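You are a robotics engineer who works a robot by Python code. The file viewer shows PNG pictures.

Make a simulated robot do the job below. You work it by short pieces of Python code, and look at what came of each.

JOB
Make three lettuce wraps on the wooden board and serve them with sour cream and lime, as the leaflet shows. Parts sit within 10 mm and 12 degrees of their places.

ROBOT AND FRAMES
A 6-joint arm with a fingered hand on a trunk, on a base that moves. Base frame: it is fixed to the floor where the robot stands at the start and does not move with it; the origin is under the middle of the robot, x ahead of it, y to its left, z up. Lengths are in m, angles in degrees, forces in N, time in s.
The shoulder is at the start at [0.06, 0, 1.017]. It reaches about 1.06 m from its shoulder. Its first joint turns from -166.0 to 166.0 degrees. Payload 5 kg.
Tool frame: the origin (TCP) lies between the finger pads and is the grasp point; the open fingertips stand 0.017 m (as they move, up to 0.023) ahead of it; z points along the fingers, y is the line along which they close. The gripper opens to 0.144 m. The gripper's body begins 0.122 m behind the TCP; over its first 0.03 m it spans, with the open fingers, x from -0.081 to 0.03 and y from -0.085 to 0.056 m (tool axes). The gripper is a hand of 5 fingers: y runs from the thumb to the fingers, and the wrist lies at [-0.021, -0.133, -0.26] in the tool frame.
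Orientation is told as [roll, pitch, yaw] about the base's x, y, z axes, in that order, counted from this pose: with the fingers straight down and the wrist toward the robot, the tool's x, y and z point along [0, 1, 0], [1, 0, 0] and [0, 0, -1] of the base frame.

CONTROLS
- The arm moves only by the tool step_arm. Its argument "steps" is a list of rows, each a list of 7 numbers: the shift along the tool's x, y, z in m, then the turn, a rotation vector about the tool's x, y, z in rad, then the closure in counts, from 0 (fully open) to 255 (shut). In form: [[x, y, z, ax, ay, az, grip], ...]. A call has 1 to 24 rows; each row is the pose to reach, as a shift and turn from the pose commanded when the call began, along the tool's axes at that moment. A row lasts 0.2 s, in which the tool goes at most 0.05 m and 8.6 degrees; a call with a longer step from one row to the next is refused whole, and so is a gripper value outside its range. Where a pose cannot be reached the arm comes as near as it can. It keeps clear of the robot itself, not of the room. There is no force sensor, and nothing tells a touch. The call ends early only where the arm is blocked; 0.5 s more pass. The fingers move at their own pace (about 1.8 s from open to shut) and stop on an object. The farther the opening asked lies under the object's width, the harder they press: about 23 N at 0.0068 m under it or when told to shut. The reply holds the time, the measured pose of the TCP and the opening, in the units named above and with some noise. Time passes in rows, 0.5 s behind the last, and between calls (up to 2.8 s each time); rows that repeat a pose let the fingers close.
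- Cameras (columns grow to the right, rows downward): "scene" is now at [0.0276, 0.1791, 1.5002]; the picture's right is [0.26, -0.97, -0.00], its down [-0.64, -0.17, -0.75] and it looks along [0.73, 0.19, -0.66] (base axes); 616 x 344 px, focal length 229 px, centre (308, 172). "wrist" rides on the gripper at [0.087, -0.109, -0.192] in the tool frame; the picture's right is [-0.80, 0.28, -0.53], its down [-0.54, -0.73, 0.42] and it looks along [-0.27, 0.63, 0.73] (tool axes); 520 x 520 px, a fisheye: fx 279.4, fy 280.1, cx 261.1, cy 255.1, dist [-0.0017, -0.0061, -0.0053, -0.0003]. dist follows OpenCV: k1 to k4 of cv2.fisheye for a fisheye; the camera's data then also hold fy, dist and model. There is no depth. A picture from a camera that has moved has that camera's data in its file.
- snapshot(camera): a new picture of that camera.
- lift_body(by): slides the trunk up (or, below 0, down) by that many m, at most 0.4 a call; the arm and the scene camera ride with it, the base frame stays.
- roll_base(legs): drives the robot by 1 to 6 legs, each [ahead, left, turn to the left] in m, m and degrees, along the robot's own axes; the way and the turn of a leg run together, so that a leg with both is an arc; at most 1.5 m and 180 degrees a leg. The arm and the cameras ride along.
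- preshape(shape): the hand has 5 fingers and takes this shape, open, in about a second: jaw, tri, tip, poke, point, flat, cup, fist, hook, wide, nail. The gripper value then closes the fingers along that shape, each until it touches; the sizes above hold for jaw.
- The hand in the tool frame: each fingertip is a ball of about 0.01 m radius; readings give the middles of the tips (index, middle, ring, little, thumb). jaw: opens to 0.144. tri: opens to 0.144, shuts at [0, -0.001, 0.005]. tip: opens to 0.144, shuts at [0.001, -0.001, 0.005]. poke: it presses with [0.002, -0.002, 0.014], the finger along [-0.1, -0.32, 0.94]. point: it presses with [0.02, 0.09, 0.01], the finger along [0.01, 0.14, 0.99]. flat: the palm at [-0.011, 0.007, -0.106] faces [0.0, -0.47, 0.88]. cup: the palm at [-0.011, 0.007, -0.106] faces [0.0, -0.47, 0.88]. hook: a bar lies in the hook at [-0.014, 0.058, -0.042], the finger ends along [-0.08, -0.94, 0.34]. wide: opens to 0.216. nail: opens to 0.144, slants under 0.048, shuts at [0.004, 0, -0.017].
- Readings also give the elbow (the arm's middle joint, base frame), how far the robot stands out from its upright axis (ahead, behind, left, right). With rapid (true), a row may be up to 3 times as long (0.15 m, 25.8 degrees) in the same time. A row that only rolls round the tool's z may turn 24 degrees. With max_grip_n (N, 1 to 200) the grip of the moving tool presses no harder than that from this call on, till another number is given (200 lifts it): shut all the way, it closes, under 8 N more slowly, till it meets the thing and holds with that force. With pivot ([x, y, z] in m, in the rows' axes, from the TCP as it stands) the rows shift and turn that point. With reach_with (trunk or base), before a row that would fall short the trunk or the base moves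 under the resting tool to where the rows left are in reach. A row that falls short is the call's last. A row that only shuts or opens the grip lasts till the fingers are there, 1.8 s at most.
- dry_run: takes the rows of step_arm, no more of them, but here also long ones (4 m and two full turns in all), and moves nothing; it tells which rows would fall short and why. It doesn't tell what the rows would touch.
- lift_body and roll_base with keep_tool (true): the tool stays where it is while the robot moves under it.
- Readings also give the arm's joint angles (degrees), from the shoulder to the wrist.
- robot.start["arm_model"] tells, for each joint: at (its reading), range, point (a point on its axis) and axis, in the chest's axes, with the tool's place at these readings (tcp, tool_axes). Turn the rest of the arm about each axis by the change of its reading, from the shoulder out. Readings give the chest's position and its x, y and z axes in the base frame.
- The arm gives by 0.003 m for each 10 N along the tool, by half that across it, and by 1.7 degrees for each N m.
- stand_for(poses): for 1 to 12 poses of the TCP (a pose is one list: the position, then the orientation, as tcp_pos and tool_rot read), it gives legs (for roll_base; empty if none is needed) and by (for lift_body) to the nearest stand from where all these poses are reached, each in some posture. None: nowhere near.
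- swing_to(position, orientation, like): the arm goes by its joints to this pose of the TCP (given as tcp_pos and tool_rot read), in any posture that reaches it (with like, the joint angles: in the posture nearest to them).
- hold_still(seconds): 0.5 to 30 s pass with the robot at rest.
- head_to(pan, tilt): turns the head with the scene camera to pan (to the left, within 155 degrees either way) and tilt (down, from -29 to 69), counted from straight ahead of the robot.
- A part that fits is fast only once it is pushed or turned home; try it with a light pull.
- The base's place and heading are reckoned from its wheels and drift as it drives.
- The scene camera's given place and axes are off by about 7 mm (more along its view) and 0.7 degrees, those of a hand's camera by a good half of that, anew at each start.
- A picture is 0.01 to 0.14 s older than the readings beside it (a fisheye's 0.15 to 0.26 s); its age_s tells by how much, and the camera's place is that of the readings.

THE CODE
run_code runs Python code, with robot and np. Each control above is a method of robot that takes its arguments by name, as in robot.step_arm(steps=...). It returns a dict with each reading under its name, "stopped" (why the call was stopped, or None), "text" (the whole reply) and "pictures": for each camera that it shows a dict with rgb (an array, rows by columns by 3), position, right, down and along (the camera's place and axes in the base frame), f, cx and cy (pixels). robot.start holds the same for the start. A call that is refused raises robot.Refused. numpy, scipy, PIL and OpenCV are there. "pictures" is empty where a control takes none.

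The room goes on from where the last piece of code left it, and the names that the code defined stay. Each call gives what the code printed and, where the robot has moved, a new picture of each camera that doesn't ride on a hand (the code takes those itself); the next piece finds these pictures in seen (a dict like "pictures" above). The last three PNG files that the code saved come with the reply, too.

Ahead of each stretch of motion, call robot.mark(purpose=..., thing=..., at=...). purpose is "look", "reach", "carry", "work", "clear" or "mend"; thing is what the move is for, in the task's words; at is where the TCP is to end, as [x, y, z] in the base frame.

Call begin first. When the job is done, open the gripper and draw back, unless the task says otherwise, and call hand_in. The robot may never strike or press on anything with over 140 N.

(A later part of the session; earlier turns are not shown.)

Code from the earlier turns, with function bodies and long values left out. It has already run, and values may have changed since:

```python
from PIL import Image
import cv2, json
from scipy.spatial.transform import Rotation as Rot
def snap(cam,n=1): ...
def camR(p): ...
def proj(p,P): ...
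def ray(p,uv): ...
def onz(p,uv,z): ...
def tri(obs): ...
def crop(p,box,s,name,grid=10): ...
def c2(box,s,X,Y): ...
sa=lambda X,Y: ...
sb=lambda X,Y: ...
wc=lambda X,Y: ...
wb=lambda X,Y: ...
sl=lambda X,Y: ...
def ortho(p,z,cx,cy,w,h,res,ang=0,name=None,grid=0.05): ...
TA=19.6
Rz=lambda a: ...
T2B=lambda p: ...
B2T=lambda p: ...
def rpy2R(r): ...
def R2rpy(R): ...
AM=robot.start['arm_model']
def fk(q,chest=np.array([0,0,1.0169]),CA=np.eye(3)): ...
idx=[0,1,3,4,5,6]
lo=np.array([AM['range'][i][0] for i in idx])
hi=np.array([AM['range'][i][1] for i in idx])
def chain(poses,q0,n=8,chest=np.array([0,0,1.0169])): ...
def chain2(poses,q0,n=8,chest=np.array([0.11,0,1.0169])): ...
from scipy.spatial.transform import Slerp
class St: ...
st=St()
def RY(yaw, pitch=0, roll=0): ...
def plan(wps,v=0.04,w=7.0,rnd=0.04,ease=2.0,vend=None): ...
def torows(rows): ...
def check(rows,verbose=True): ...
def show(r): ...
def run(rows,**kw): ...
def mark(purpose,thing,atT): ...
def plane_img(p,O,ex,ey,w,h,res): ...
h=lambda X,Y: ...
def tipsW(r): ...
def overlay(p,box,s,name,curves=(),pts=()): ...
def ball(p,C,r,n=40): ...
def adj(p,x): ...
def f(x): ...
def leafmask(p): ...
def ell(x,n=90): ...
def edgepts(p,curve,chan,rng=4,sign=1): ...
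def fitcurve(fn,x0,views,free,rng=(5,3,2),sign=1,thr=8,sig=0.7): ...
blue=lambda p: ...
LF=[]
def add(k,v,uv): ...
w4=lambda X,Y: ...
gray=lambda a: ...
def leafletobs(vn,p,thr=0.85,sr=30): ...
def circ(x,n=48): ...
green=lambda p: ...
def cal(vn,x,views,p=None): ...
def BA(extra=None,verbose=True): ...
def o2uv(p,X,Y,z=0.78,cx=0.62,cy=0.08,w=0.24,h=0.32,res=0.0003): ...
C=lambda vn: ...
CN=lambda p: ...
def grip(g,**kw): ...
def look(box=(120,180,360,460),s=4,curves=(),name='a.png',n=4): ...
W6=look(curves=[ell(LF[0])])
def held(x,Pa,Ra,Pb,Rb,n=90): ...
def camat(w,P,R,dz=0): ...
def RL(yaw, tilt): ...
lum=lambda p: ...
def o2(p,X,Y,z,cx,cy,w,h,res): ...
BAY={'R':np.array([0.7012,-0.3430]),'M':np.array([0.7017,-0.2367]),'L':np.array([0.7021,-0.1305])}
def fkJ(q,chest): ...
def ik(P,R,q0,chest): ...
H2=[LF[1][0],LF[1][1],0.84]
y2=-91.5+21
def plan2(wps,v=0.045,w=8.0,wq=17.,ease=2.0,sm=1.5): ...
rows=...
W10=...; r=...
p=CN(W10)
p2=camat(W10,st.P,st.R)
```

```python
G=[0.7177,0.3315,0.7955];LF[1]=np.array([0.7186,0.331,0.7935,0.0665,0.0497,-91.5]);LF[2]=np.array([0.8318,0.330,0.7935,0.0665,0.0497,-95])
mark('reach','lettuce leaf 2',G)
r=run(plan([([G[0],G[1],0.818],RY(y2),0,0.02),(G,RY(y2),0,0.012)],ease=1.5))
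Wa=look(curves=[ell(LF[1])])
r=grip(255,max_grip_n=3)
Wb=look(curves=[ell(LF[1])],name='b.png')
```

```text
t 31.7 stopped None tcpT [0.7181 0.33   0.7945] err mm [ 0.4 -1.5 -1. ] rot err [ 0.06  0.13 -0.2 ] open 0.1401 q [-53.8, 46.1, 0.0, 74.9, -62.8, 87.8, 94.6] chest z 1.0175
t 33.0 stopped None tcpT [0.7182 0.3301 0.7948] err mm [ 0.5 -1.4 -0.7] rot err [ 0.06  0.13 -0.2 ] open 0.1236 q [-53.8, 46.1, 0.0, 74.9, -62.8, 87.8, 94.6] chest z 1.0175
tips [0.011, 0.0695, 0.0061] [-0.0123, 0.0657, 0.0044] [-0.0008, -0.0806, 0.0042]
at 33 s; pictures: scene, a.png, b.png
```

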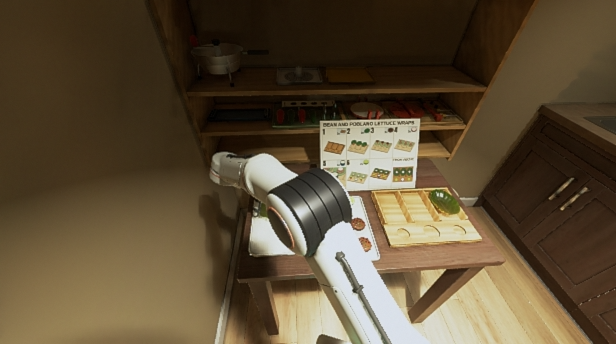

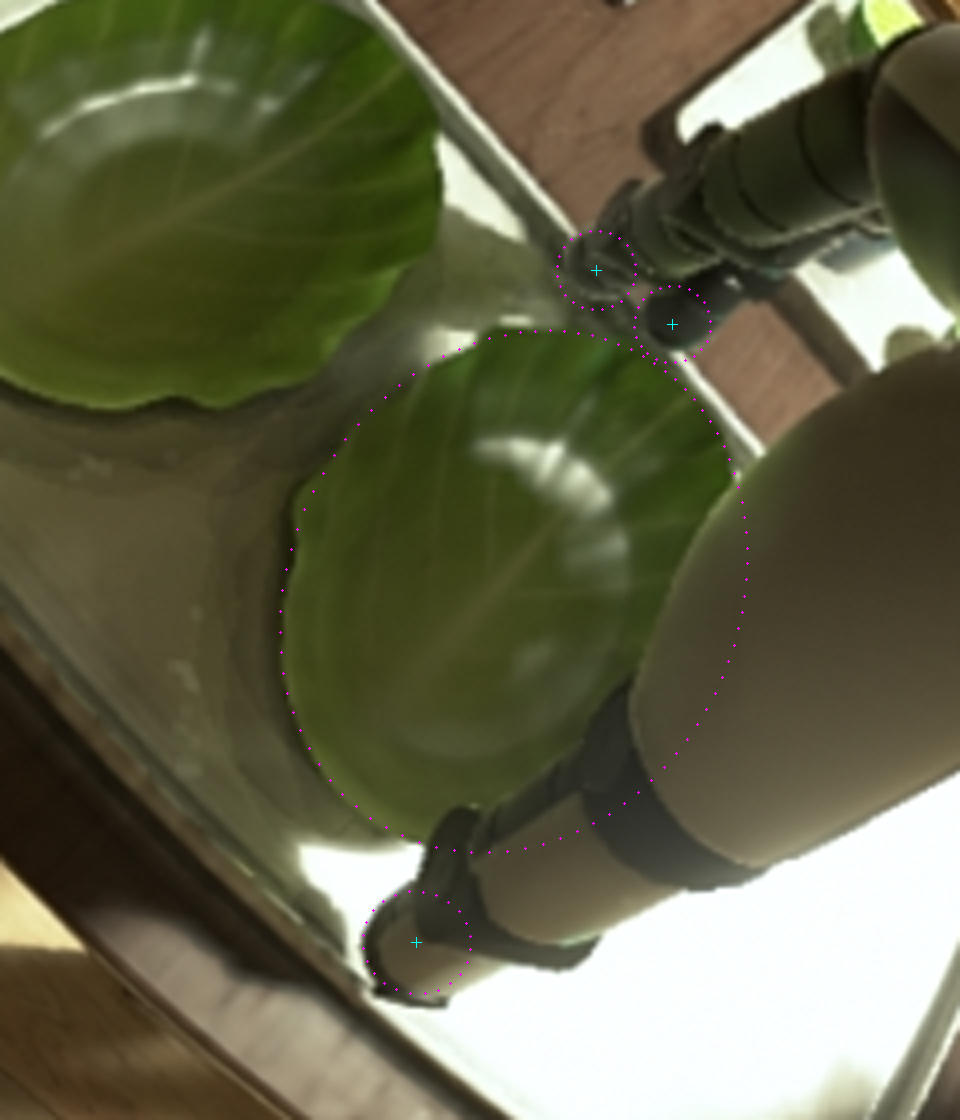

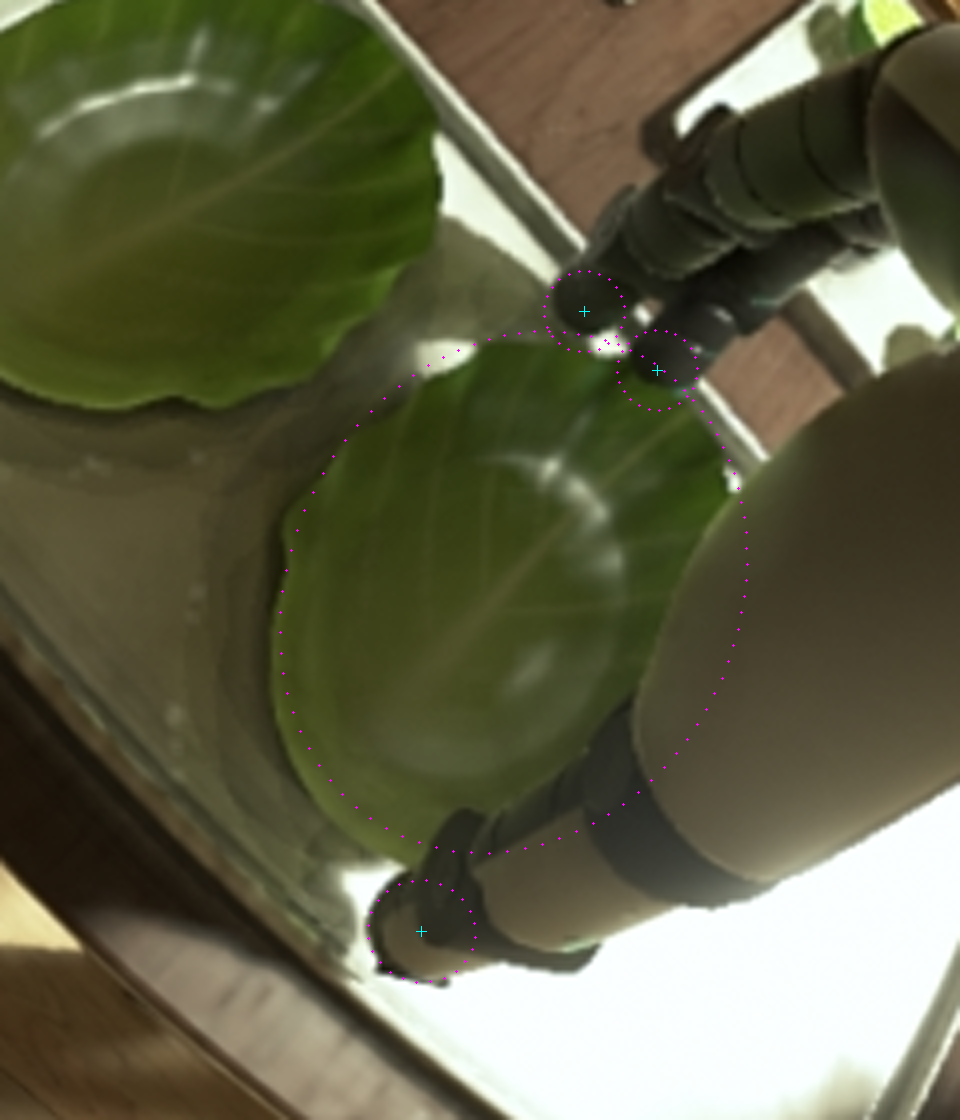

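```python
Wc=snap('wrist',8)
st.gamma=0.6
ims=[]
for w in (Wa,Wb,Wc,W6):
    overlay(w,(190,370,290,445),7,'t.png');ims.append(np.array(Image.open('t.png')))
Image.fromarray(np.vstack([np.hstack(ims[:2]),np.hstack(ims[2:])])).save('a.png')
ims=[]
for w in (Wa,Wb,Wc,W6):
    overlay(w,(230,225,330,300),7,'t.png');ims.append(np.array(Image.open('t.png')))
Image.fromarray(np.vstack([np.hstack(ims[:2]),np.hstack(ims[2:])])).save('b.png')
import os;os.remove('t.png')
st.gamma=1
d=robot.dry_run(steps=[[0,0,0,0,0,0,255]]);print(d['text'])
```

```text
every row is in reach
fingertips at the last pose, as now bent (base frame): [[0.618, 0.506, 0.789], [0.596, 0.494, 0.79], [0.532, 0.538, 0.874], [0.518, 0.53, 0.883], [0.515, 0.614, 0.791]]
at 33 s; pictures: scene, a.png, b.png
```

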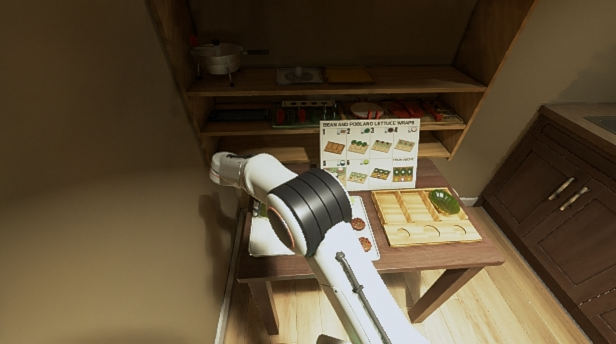

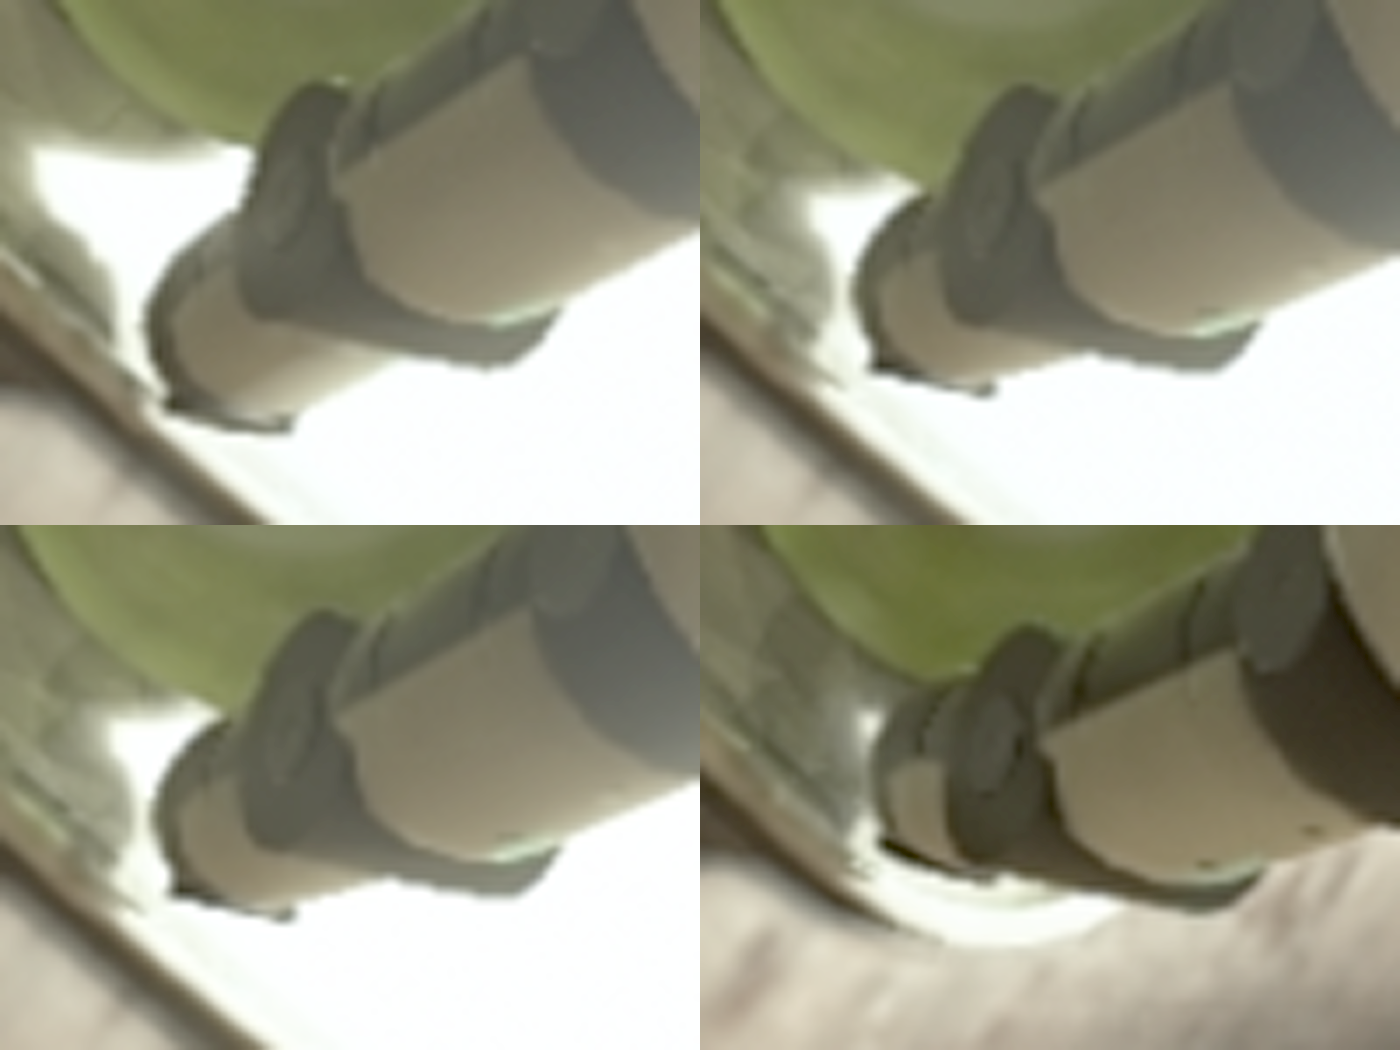

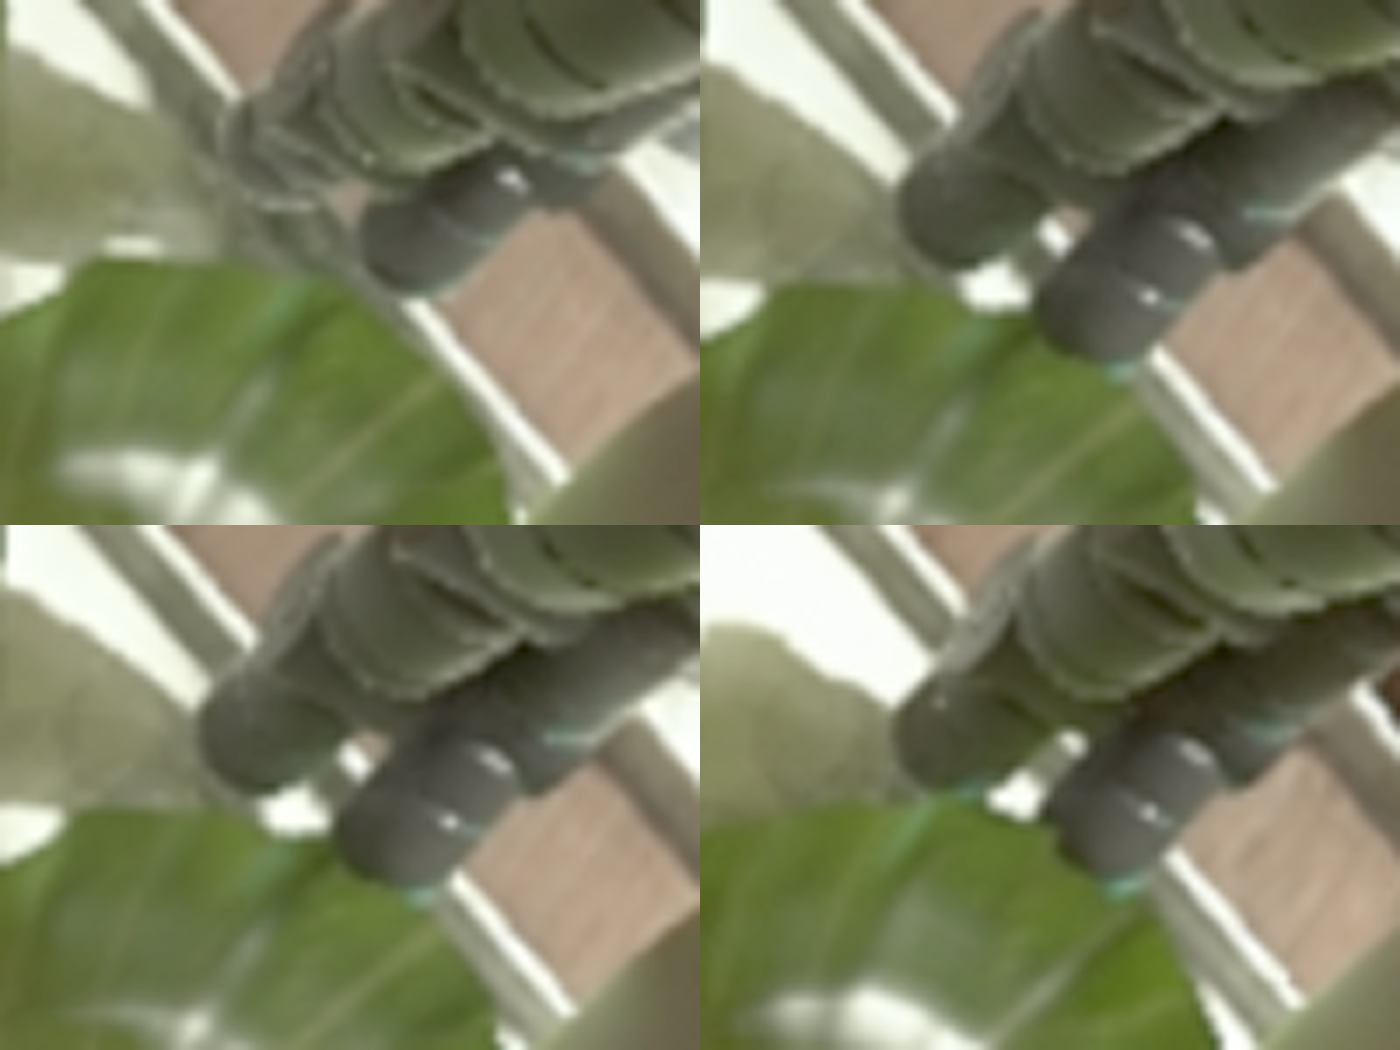

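```python
mark('carry','lettuce leaf 2',[0.701,-0.236,0.8035])
r=run(plan([([G[0],G[1],0.815],RY(y2),255,0.006)],ease=1.5));print(r['fingertips'])
Pg,Rg=T2B(G),RY(y2)
Wd=look(curves=[held(LF[1],Pg,Rg,st.P,st.R)])
```

```text
t 34.3 stopped None tcpT [0.7175 0.3299 0.814 ] err mm [-0.2 -1.6 -1. ] rot err [ 0.06  0.13 -0.2 ] open 0.119 q [-53.8, 44.6, 0.0, 74.6, -63.2, 89.6, 92.8] chest z 1.0175
[[0.0122, 0.065, 0.0055], [-0.0135, 0.0637, 0.0053], [-0.0361, -0.0092, -0.086], [-0.0521, -0.0106, -0.0941], [-0.0004, -0.0763, 0.0042]]
at 34 s; pictures: scene, a.png
```

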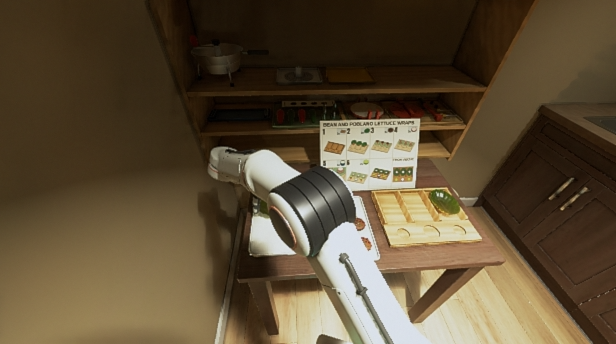

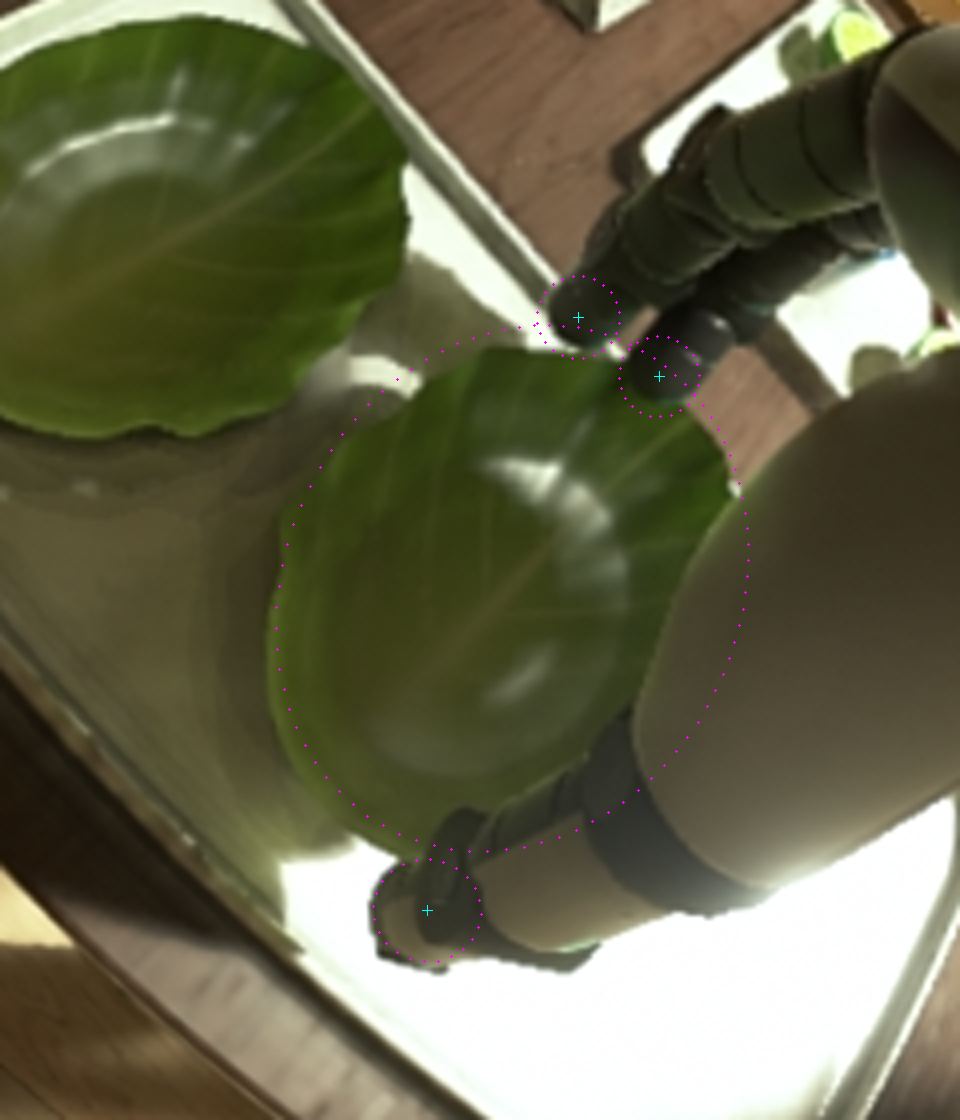

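```python
We=snap('wrist',8)
print(np.abs(We['rgb'].astype(float)-Wd['rgb'])[230:420,170:330].mean())
print(robot.dry_run(steps=[[0,0,0,0,0,0,255]])['text'])
a=ortho(camat(We,st.P,st.R),st.P[2]-0.002,G[0],G[1],0.2,0.2,0.0003,TA,None,0.02)
b=ortho(camat(Wa,Pg,Rg),G[2]-0.002,G[0],G[1],0.2,0.2,0.0003,TA,None,0.02)
Image.fromarray((255*(np.hstack([a,b])/255.)**0.7).astype(np.uint8)).save('b.png')
```

```text
2.043848684210526
every row is in reach
fingertips at the last pose, as now bent (base frame): [[0.616, 0.509, 0.808], [0.596, 0.494, 0.809], [0.532, 0.537, 0.9], [0.519, 0.527, 0.908], [0.518, 0.611, 0.81]]
at 34 s; pictures: scene, b.png
```

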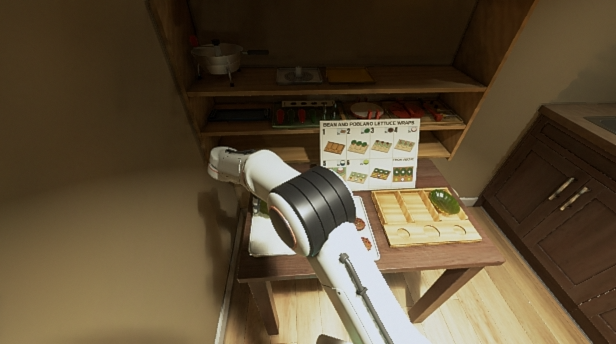

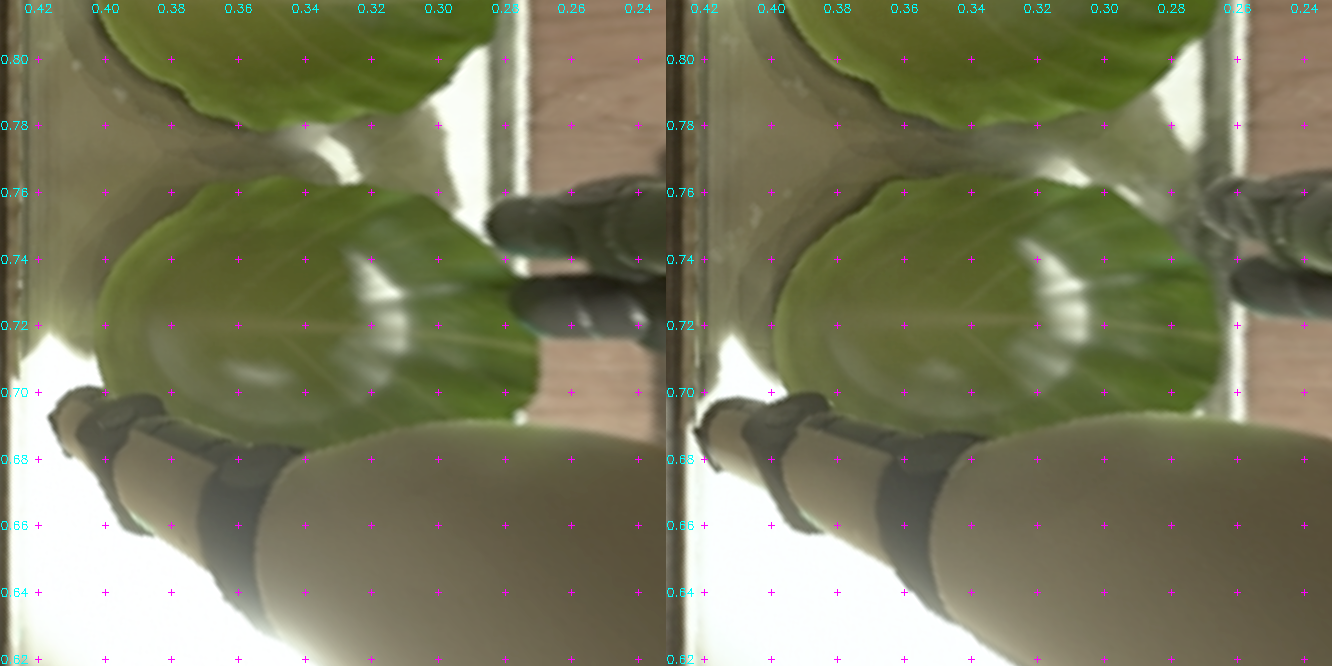

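```python
Pl=[0.706,-0.2347,0.842]
rows=plan2([([G[0],G[1]-0.01,0.87],RY(y2+2),255,0.025),([0.73,0.19,0.915],RY(-52),255),([0.715,-0.17,0.905],RL(12,2),255),(Pl,RL(23.5,3),255,0.028)],v=0.04,w=7.5,wq=18,ease=2.5); check(rows)
if len(rows)<=24:
    mark('carry','lettuce leaf 2',Pl[:2]+[0.8035]);r=run(rows);print(r['fingertips'])
    W11=snap('wrist',8);S11=snap('scene',4)
    a=ortho(CN(W11),st.P[2]-0.002,Pl[0],Pl[1],0.2,0.2,0.0003,TA,None,0.02)
    b=ortho(CN(W11),0.783,0.64,Pl[1],0.2,0.2,0.0003,TA,None,0.02)
    Image.fromarray((255*(np.hstack([a,b])/255.)**0.7).astype(np.uint8)).save('b.png')
```

```text
23 rows; max err 0.0001 max dq [ 6.  5.  0.  5. 14. 10. 19.] min|q6| 22 end [  21.   37.    0.   85.   34.   58. -109.]
t 39.9 stopped None tcpT [ 0.7049 -0.2362  0.8424] err mm [-1.1 -1.5  0.4] rot err [-0.13  0.05 -0.31] open 0.1137 q [20.4, 36.2, 0.0, 85.6, 33.6, 57.8, -109.0] chest z 1.0175
[[0.0119, 0.063, 0.0042], [-0.0129, 0.0633, 0.006], [-0.0361, -0.0092, -0.086], [-0.0521, -0.0106, -0.0941], [-0.0004, -0.0765, 0.0028]]
at 40 s; pictures: scene, b.png
```

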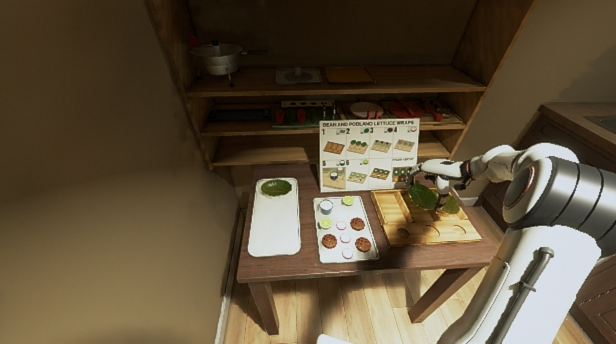

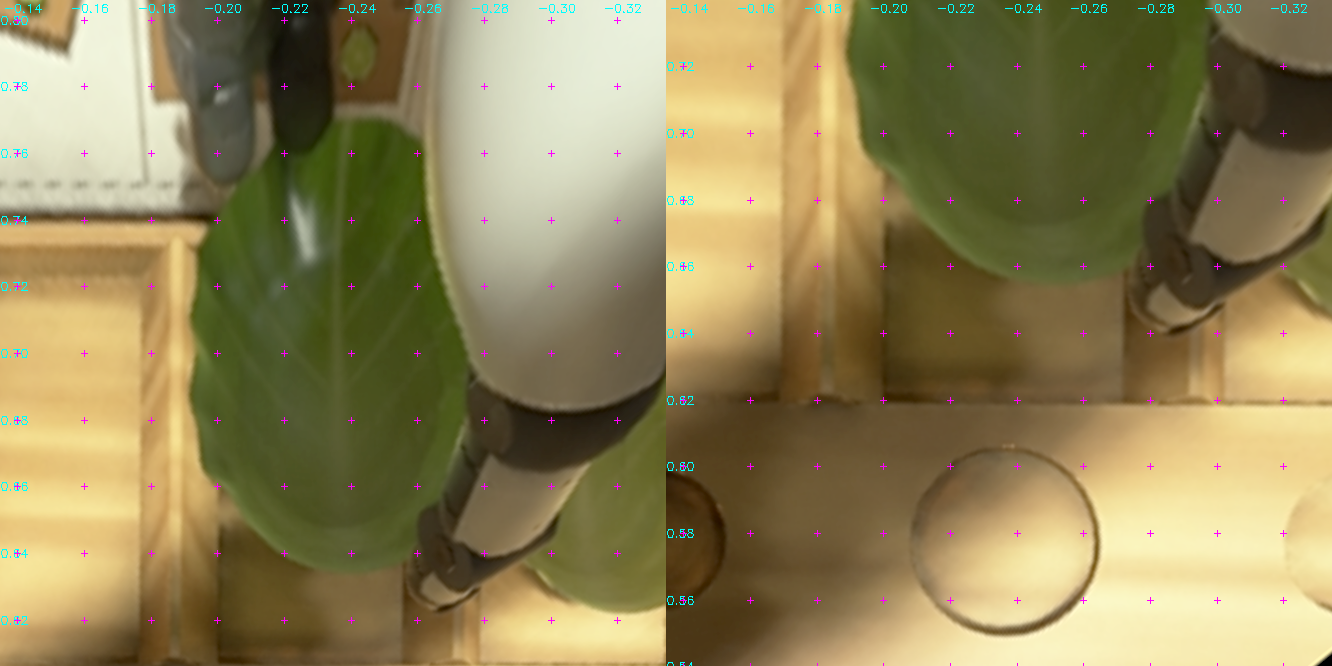

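```python
Pl=[0.7058,-0.2335,0.8038]
mark('carry','lettuce leaf 2',Pl)
r=run(plan([([Pl[0],Pl[1],0.816],RL(23.5,3),255,0.015),(Pl,RL(23.5,3),255,0.008)],ease=1.5)); print(r['fingertips'])
Wa=look(curves=[ell([*BAY['M'],0.798,0.066,0.049,0])])
mark('clear','lettuce leaf 2',Pl)
r=grip(0)
Wb=look(name='b.png',curves=[ell([*BAY['M'],0.798,0.066,0.049,0])])
```

```text
t 41.2 stopped None tcpT [ 0.704  -0.2336  0.8034] err mm [-1.8 -0.1 -0.4] rot err [-0.13  0.05 -0.31] open 0.1147 q [20.4, 39.0, 0.0, 87.0, 37.5, 54.6, -112.4] chest z 1.0175
[[0.0119, 0.063, 0.0042], [-0.0129, 0.0633, 0.006], [-0.0361, -0.0092, -0.086], [-0.0521, -0.0106, -0.0941], [-0.0008, -0.0753, 0.0043]]
t 42.7 stopped None tcpT [ 0.7041 -0.2336  0.8034] err mm [-1.7 -0.1 -0.4] rot err [ 0.09  0.04 -0.29] open 0.1369 q [20.4, 39.0, 0.0, 87.0, 37.5, 54.6, -112.4] chest z 1.0175
tips [0.012, 0.0817, 0.0047] [-0.0125, 0.0817, 0.0048] [0.0002, -0.0823, 0.003]
at 43 s; pictures: scene, a.png, b.png
```

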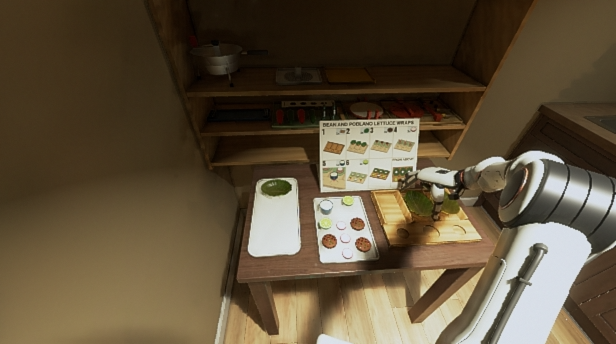

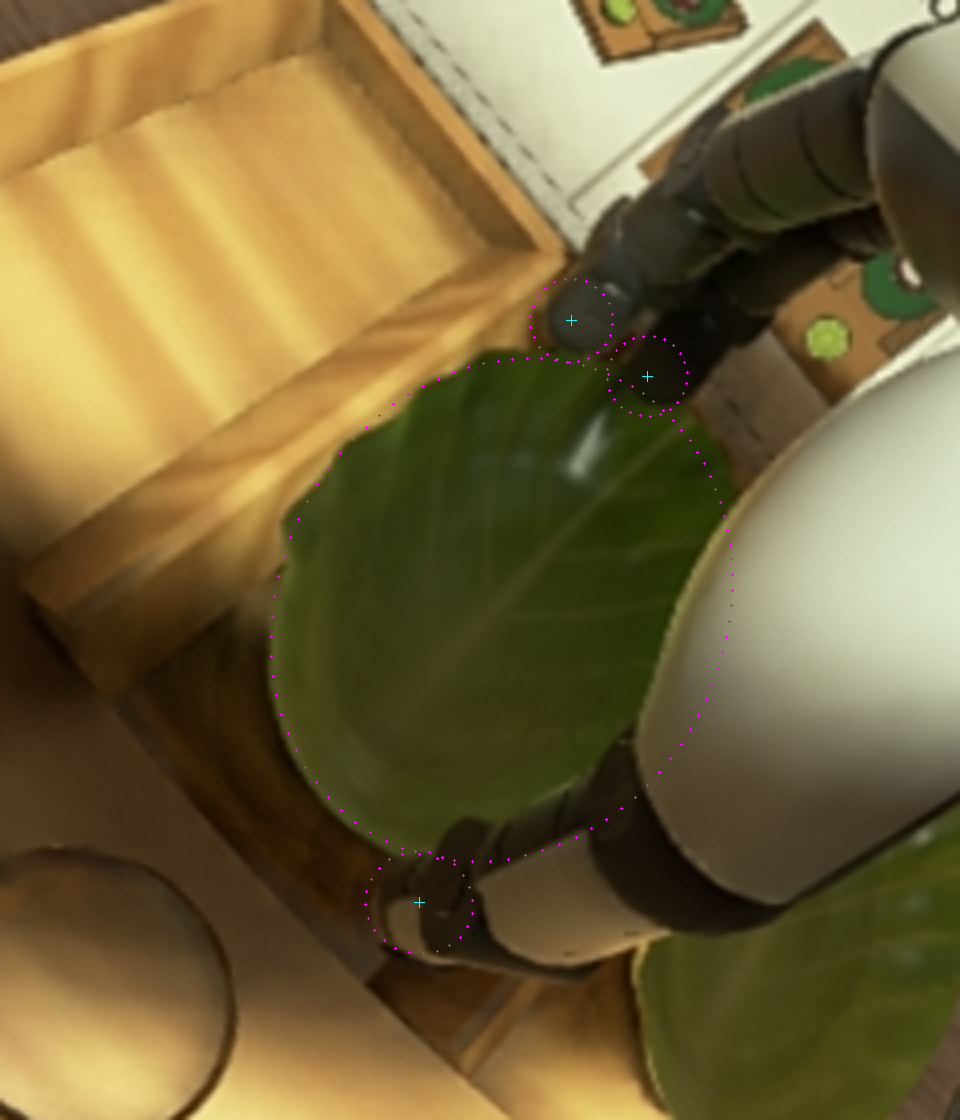

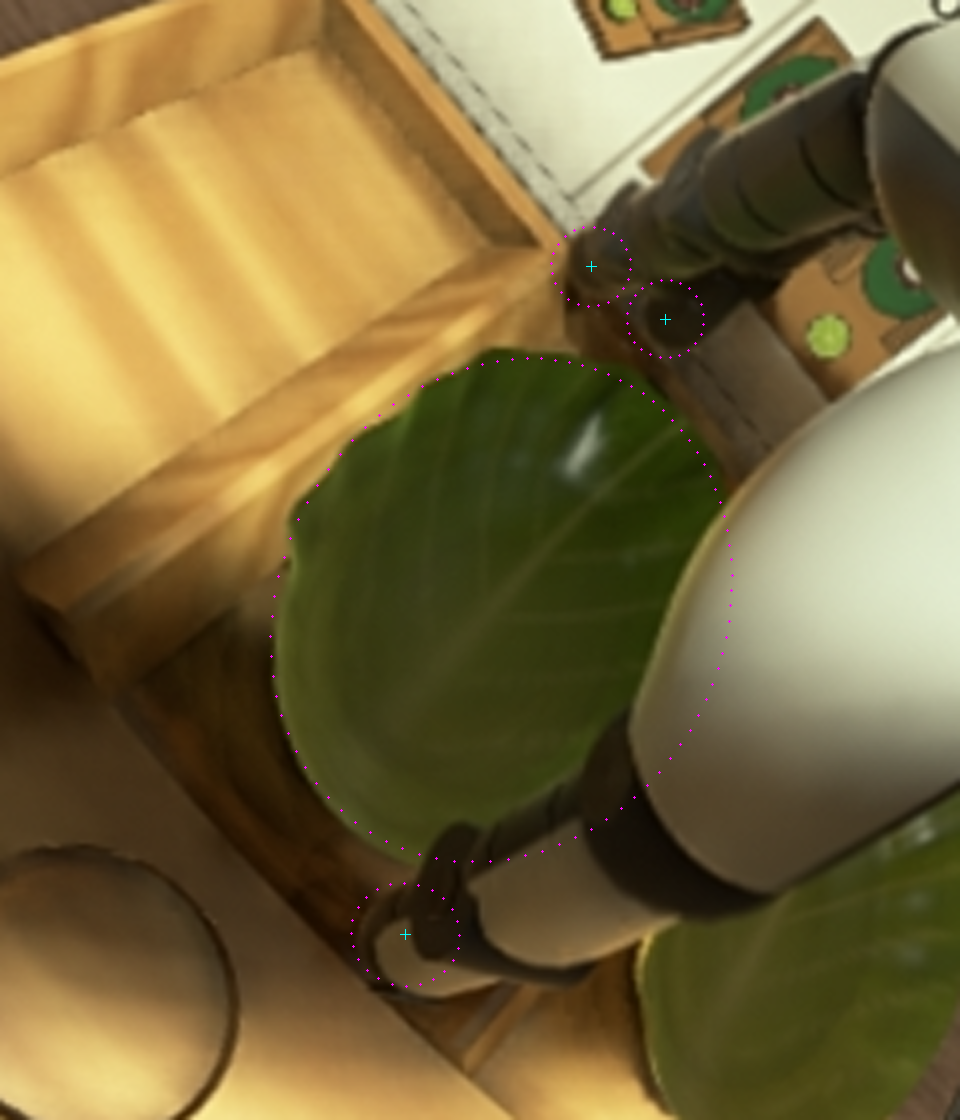

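```python
y3=-68.5;H3=[0.8315,0.330,0.835]
rows=plan2([([Pl[0]-0.002,Pl[1]-0.001,0.84],RL(23.5,3),0,0.022),([0.715,-0.15,0.915],RY(2),0),([0.74,0.22,0.91],RY(-55),0),([0.81,0.32,0.865],RY(-66),0),(H3,RY(y3),0,0.025)],v=0.047,w=8.3,wq=20)
rows=[(P,R,0 if i<5 else 18) for i,(P,R,g) in enumerate(rows)];check(rows)
d=robot.dry_run(steps=torows(rows))['text'].split('\n')[0];print(d)
if len(rows)<=24 and d.startswith('every'):
    mark('reach','lettuce leaf 3',H3); r=run(rows);print(r['fingertips'])
    W12=snap('wrist',8);S12=snap('scene',6)
    p=CN(W12);x=LF[2].copy()
    x,m,n=fitcurve(ell,x,[(p,blue(p))],[0,1,5],rng=(5,3,2),thr=5);print(x.round(4),round(m,2),n)
    _=ortho(p,0.7935,0.83,0.33,0.22,0.22,0.0003,TA,'a.png',0.02)
```

```text
20 rows; max err 0.0002 max dq [ 7. 10.  0. 14. 15. 11. 21.] min|q6| 25 end [-49.  64.   0.  37. -69. 104.  70.]
every row is in reach
t 49.7 stopped None tcpT [0.8319 0.3277 0.8344] err mm [ 0.4 -2.3 -0.6] rot err [-0.22  0.02 -0.1 ] open 0.134 q [-48.9, 63.9, 0.0, 37.4, -69.2, 103.4, 70.6] chest z 1.0166
[[0.0124, 0.0777, 0.0045], [-0.0134, 0.0767, 0.0045], [-0.0344, -0.0099, -0.0787], [-0.0529, -0.0106, -0.0878], [-0.0002, -0.0776, 0.0042]]
[ 8.30000e-01  3.28000e-01  7.93500e-01  6.65000e-02  4.97000e-02
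 -9.17194e+01] 0.66 80
at 50 s; pictures: scene, a.png
```

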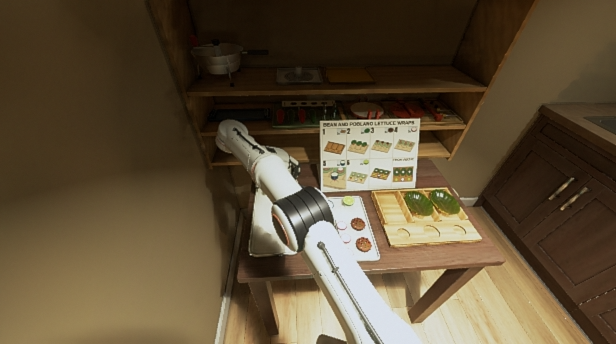

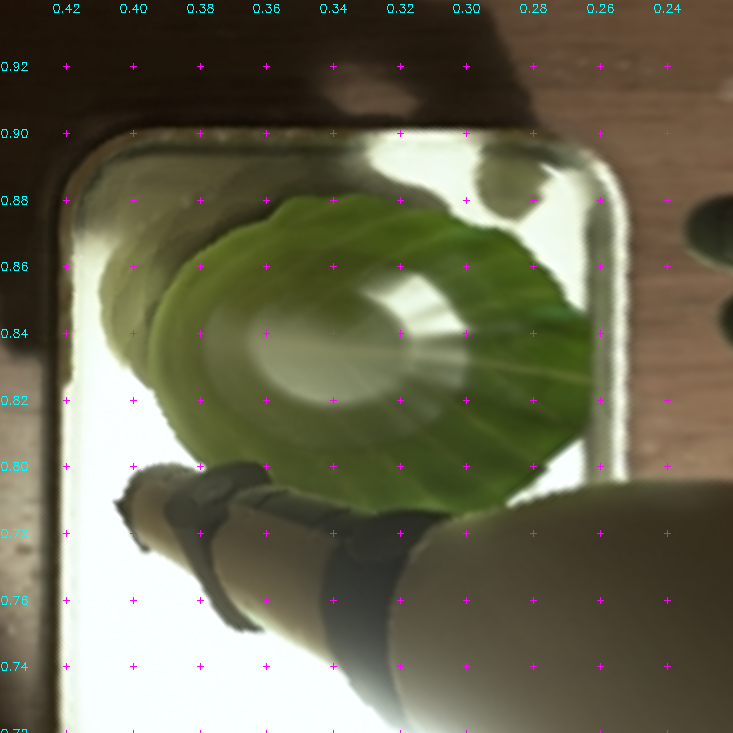

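```python
G=[0.831,0.3305,0.7948];LF[2]=np.array([0.831,0.329,0.7935,0.0665,0.0497,-94])
mark('reach','lettuce leaf 3',G)
r=run(plan([([G[0],G[1],0.816],RY(y3),18,0.02),(G,RY(y3),18,0.012)],ease=1.5))
Wa=look(curves=[ell(LF[2])])
r=grip(255,max_grip_n=3)
Wb=look(curves=[ell(LF[2])],name='b.png')
```

```text
t 51.2 stopped None tcpT [0.8318 0.3288 0.7929] err mm [ 0.8 -1.7 -1.9] rot err [-0.22  0.02  0.1 ] open 0.134 q [-48.9, 66.0, 0.0, 39.2, -67.6, 99.2, 75.0] chest z 1.0166
t 52.3 stopped None tcpT [0.8319 0.3287 0.793 ] err mm [ 0.9 -1.8 -1.8] rot err [-0.22  0.02  0.1 ] open 0.1147 q [-48.9, 65.9, 0.0, 39.3, -67.5, 99.2, 75.0] chest z 1.0166
tips [0.0118, 0.0648, 0.0052] [-0.0124, 0.0703, 0.0048] [0.0002, -0.0715, 0.0042]
at 52 s; pictures: scene, a.png, b.png
```

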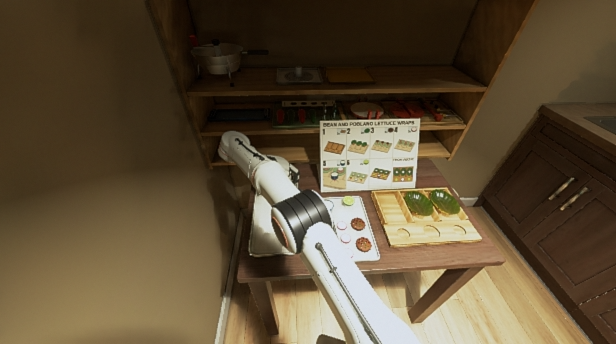

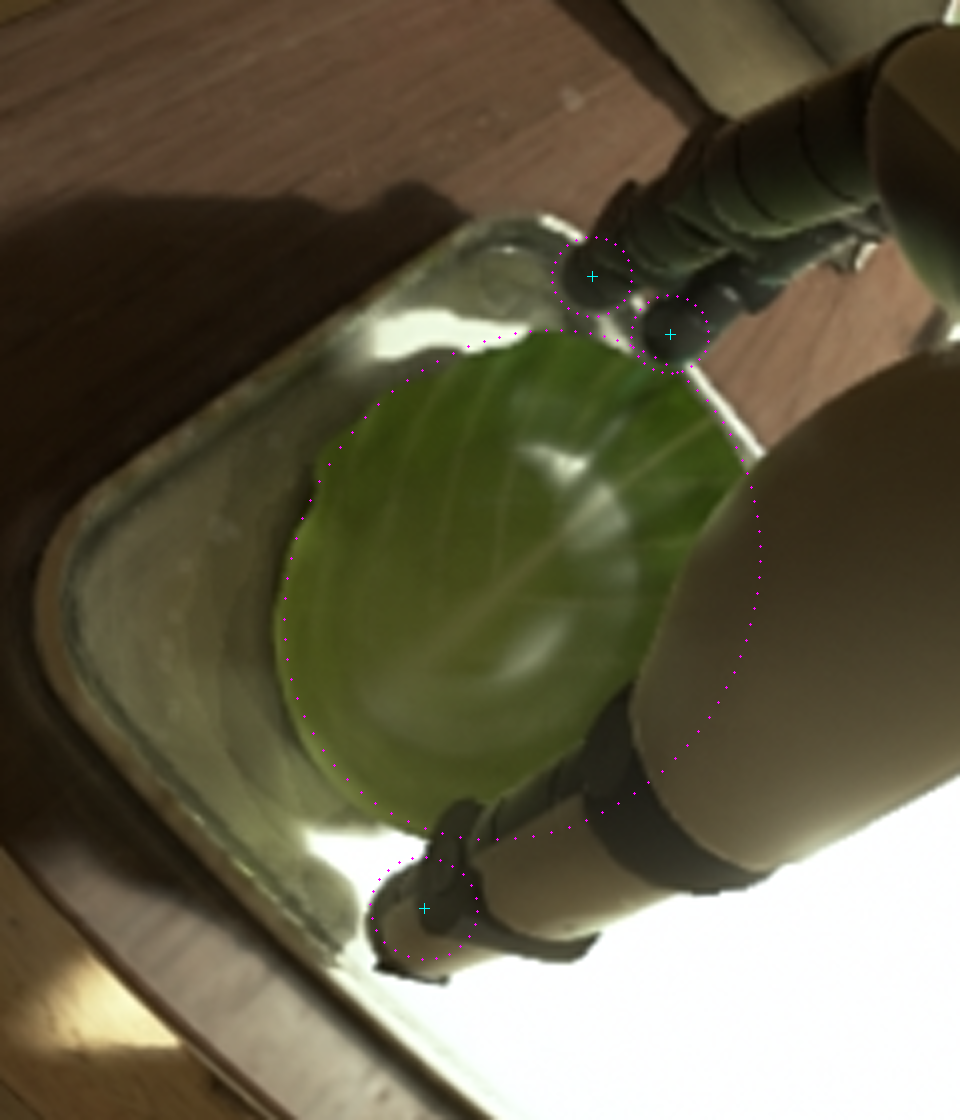

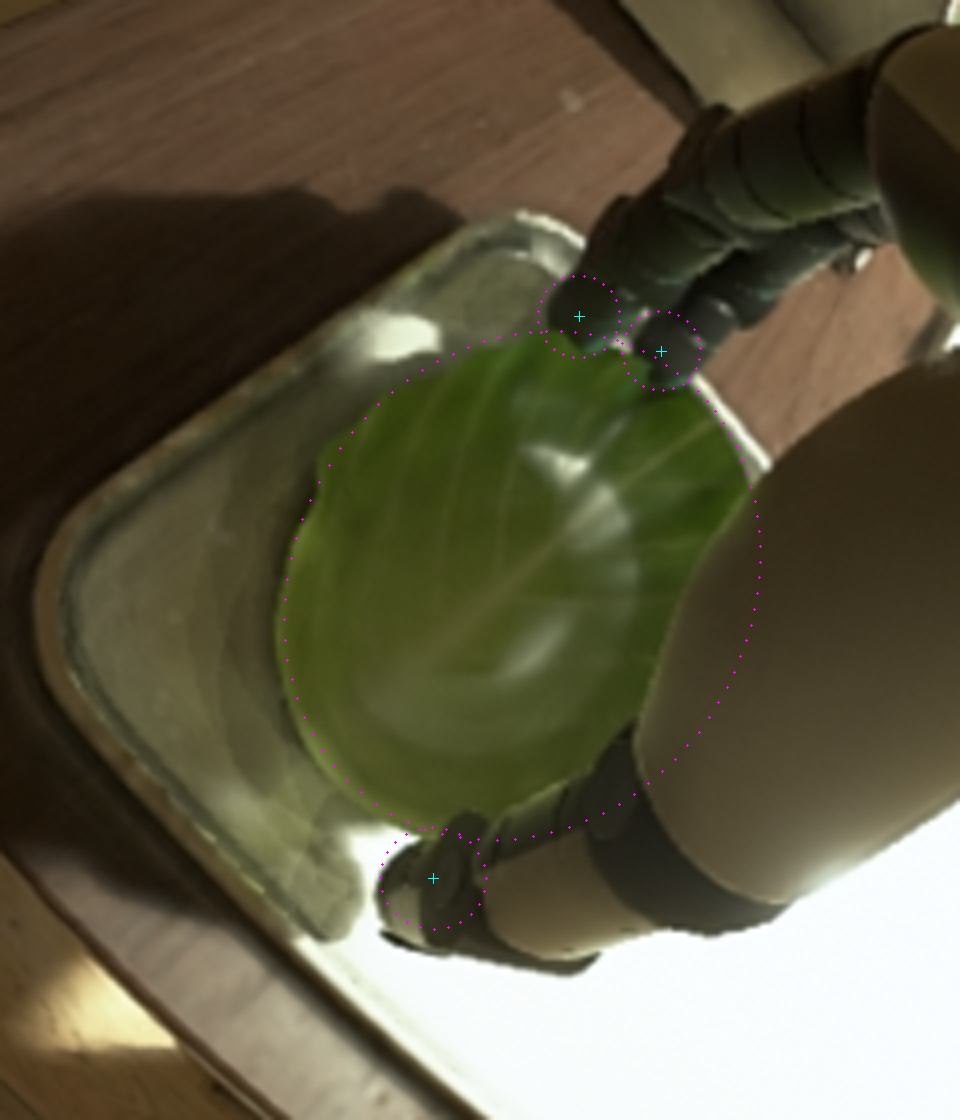

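```python
Pl=[0.7030,-0.1305,0.842]
rows=plan2([([G[0],G[1],0.818],RY(y3),255,0.011),([0.80,0.32,0.875],RY(y3+3),255,0.03),([0.735,0.20,0.915],RY(-45),255),([0.715,-0.07,0.905],RL(14,2),255),(Pl,RL(25.5,3),255,0.028)],v=0.04,w=7.8,wq=19,ease=2.2); check(rows)
if len(rows)<=24:
    mark('carry','lettuce leaf 3',Pl[:2]+[0.8025]);r=run(rows);print(r['fingertips'])
    W13=snap('wrist',8);S13=snap('scene',4)
    a=ortho(CN(W13),st.P[2]-0.001,Pl[0],Pl[1],0.2,0.2,0.0003,TA,None,0.02)
    b=ortho(CN(W13),0.783,0.64,Pl[1],0.2,0.2,0.0003,TA,None,0.02)
    Image.fromarray((255*(np.hstack([a,b])/255.)**0.7).astype(np.uint8)).save('b.png')
    crop(W13,(0,0,520,520),2,'a.png',20)
```

```text
23 rows; max err 0.0002 max dq [ 6.  8.  0. 12. 15. 11. 20.] min|q6| 22 end [  13.   28.    0.   99.   40.   50. -108.]
t 57.9 stopped None tcpT [ 0.7031 -0.1323  0.8412] err mm [ 0.1 -1.8 -0.8] rot err [ 0.14  0.18 -0.29] open 0.1145 q [12.6, 27.9, 0.0, 99.1, 40.2, 49.6, -107.7] chest z 1.0168
[[0.0123, 0.0632, 0.0059], [-0.0114, 0.0687, 0.0046], [-0.0348, -0.0093, -0.0867], [-0.0516, -0.0105, -0.094], [0.0, -0.0686, 0.0036]]
at 58 s; pictures: scene, b.png, a.png
```

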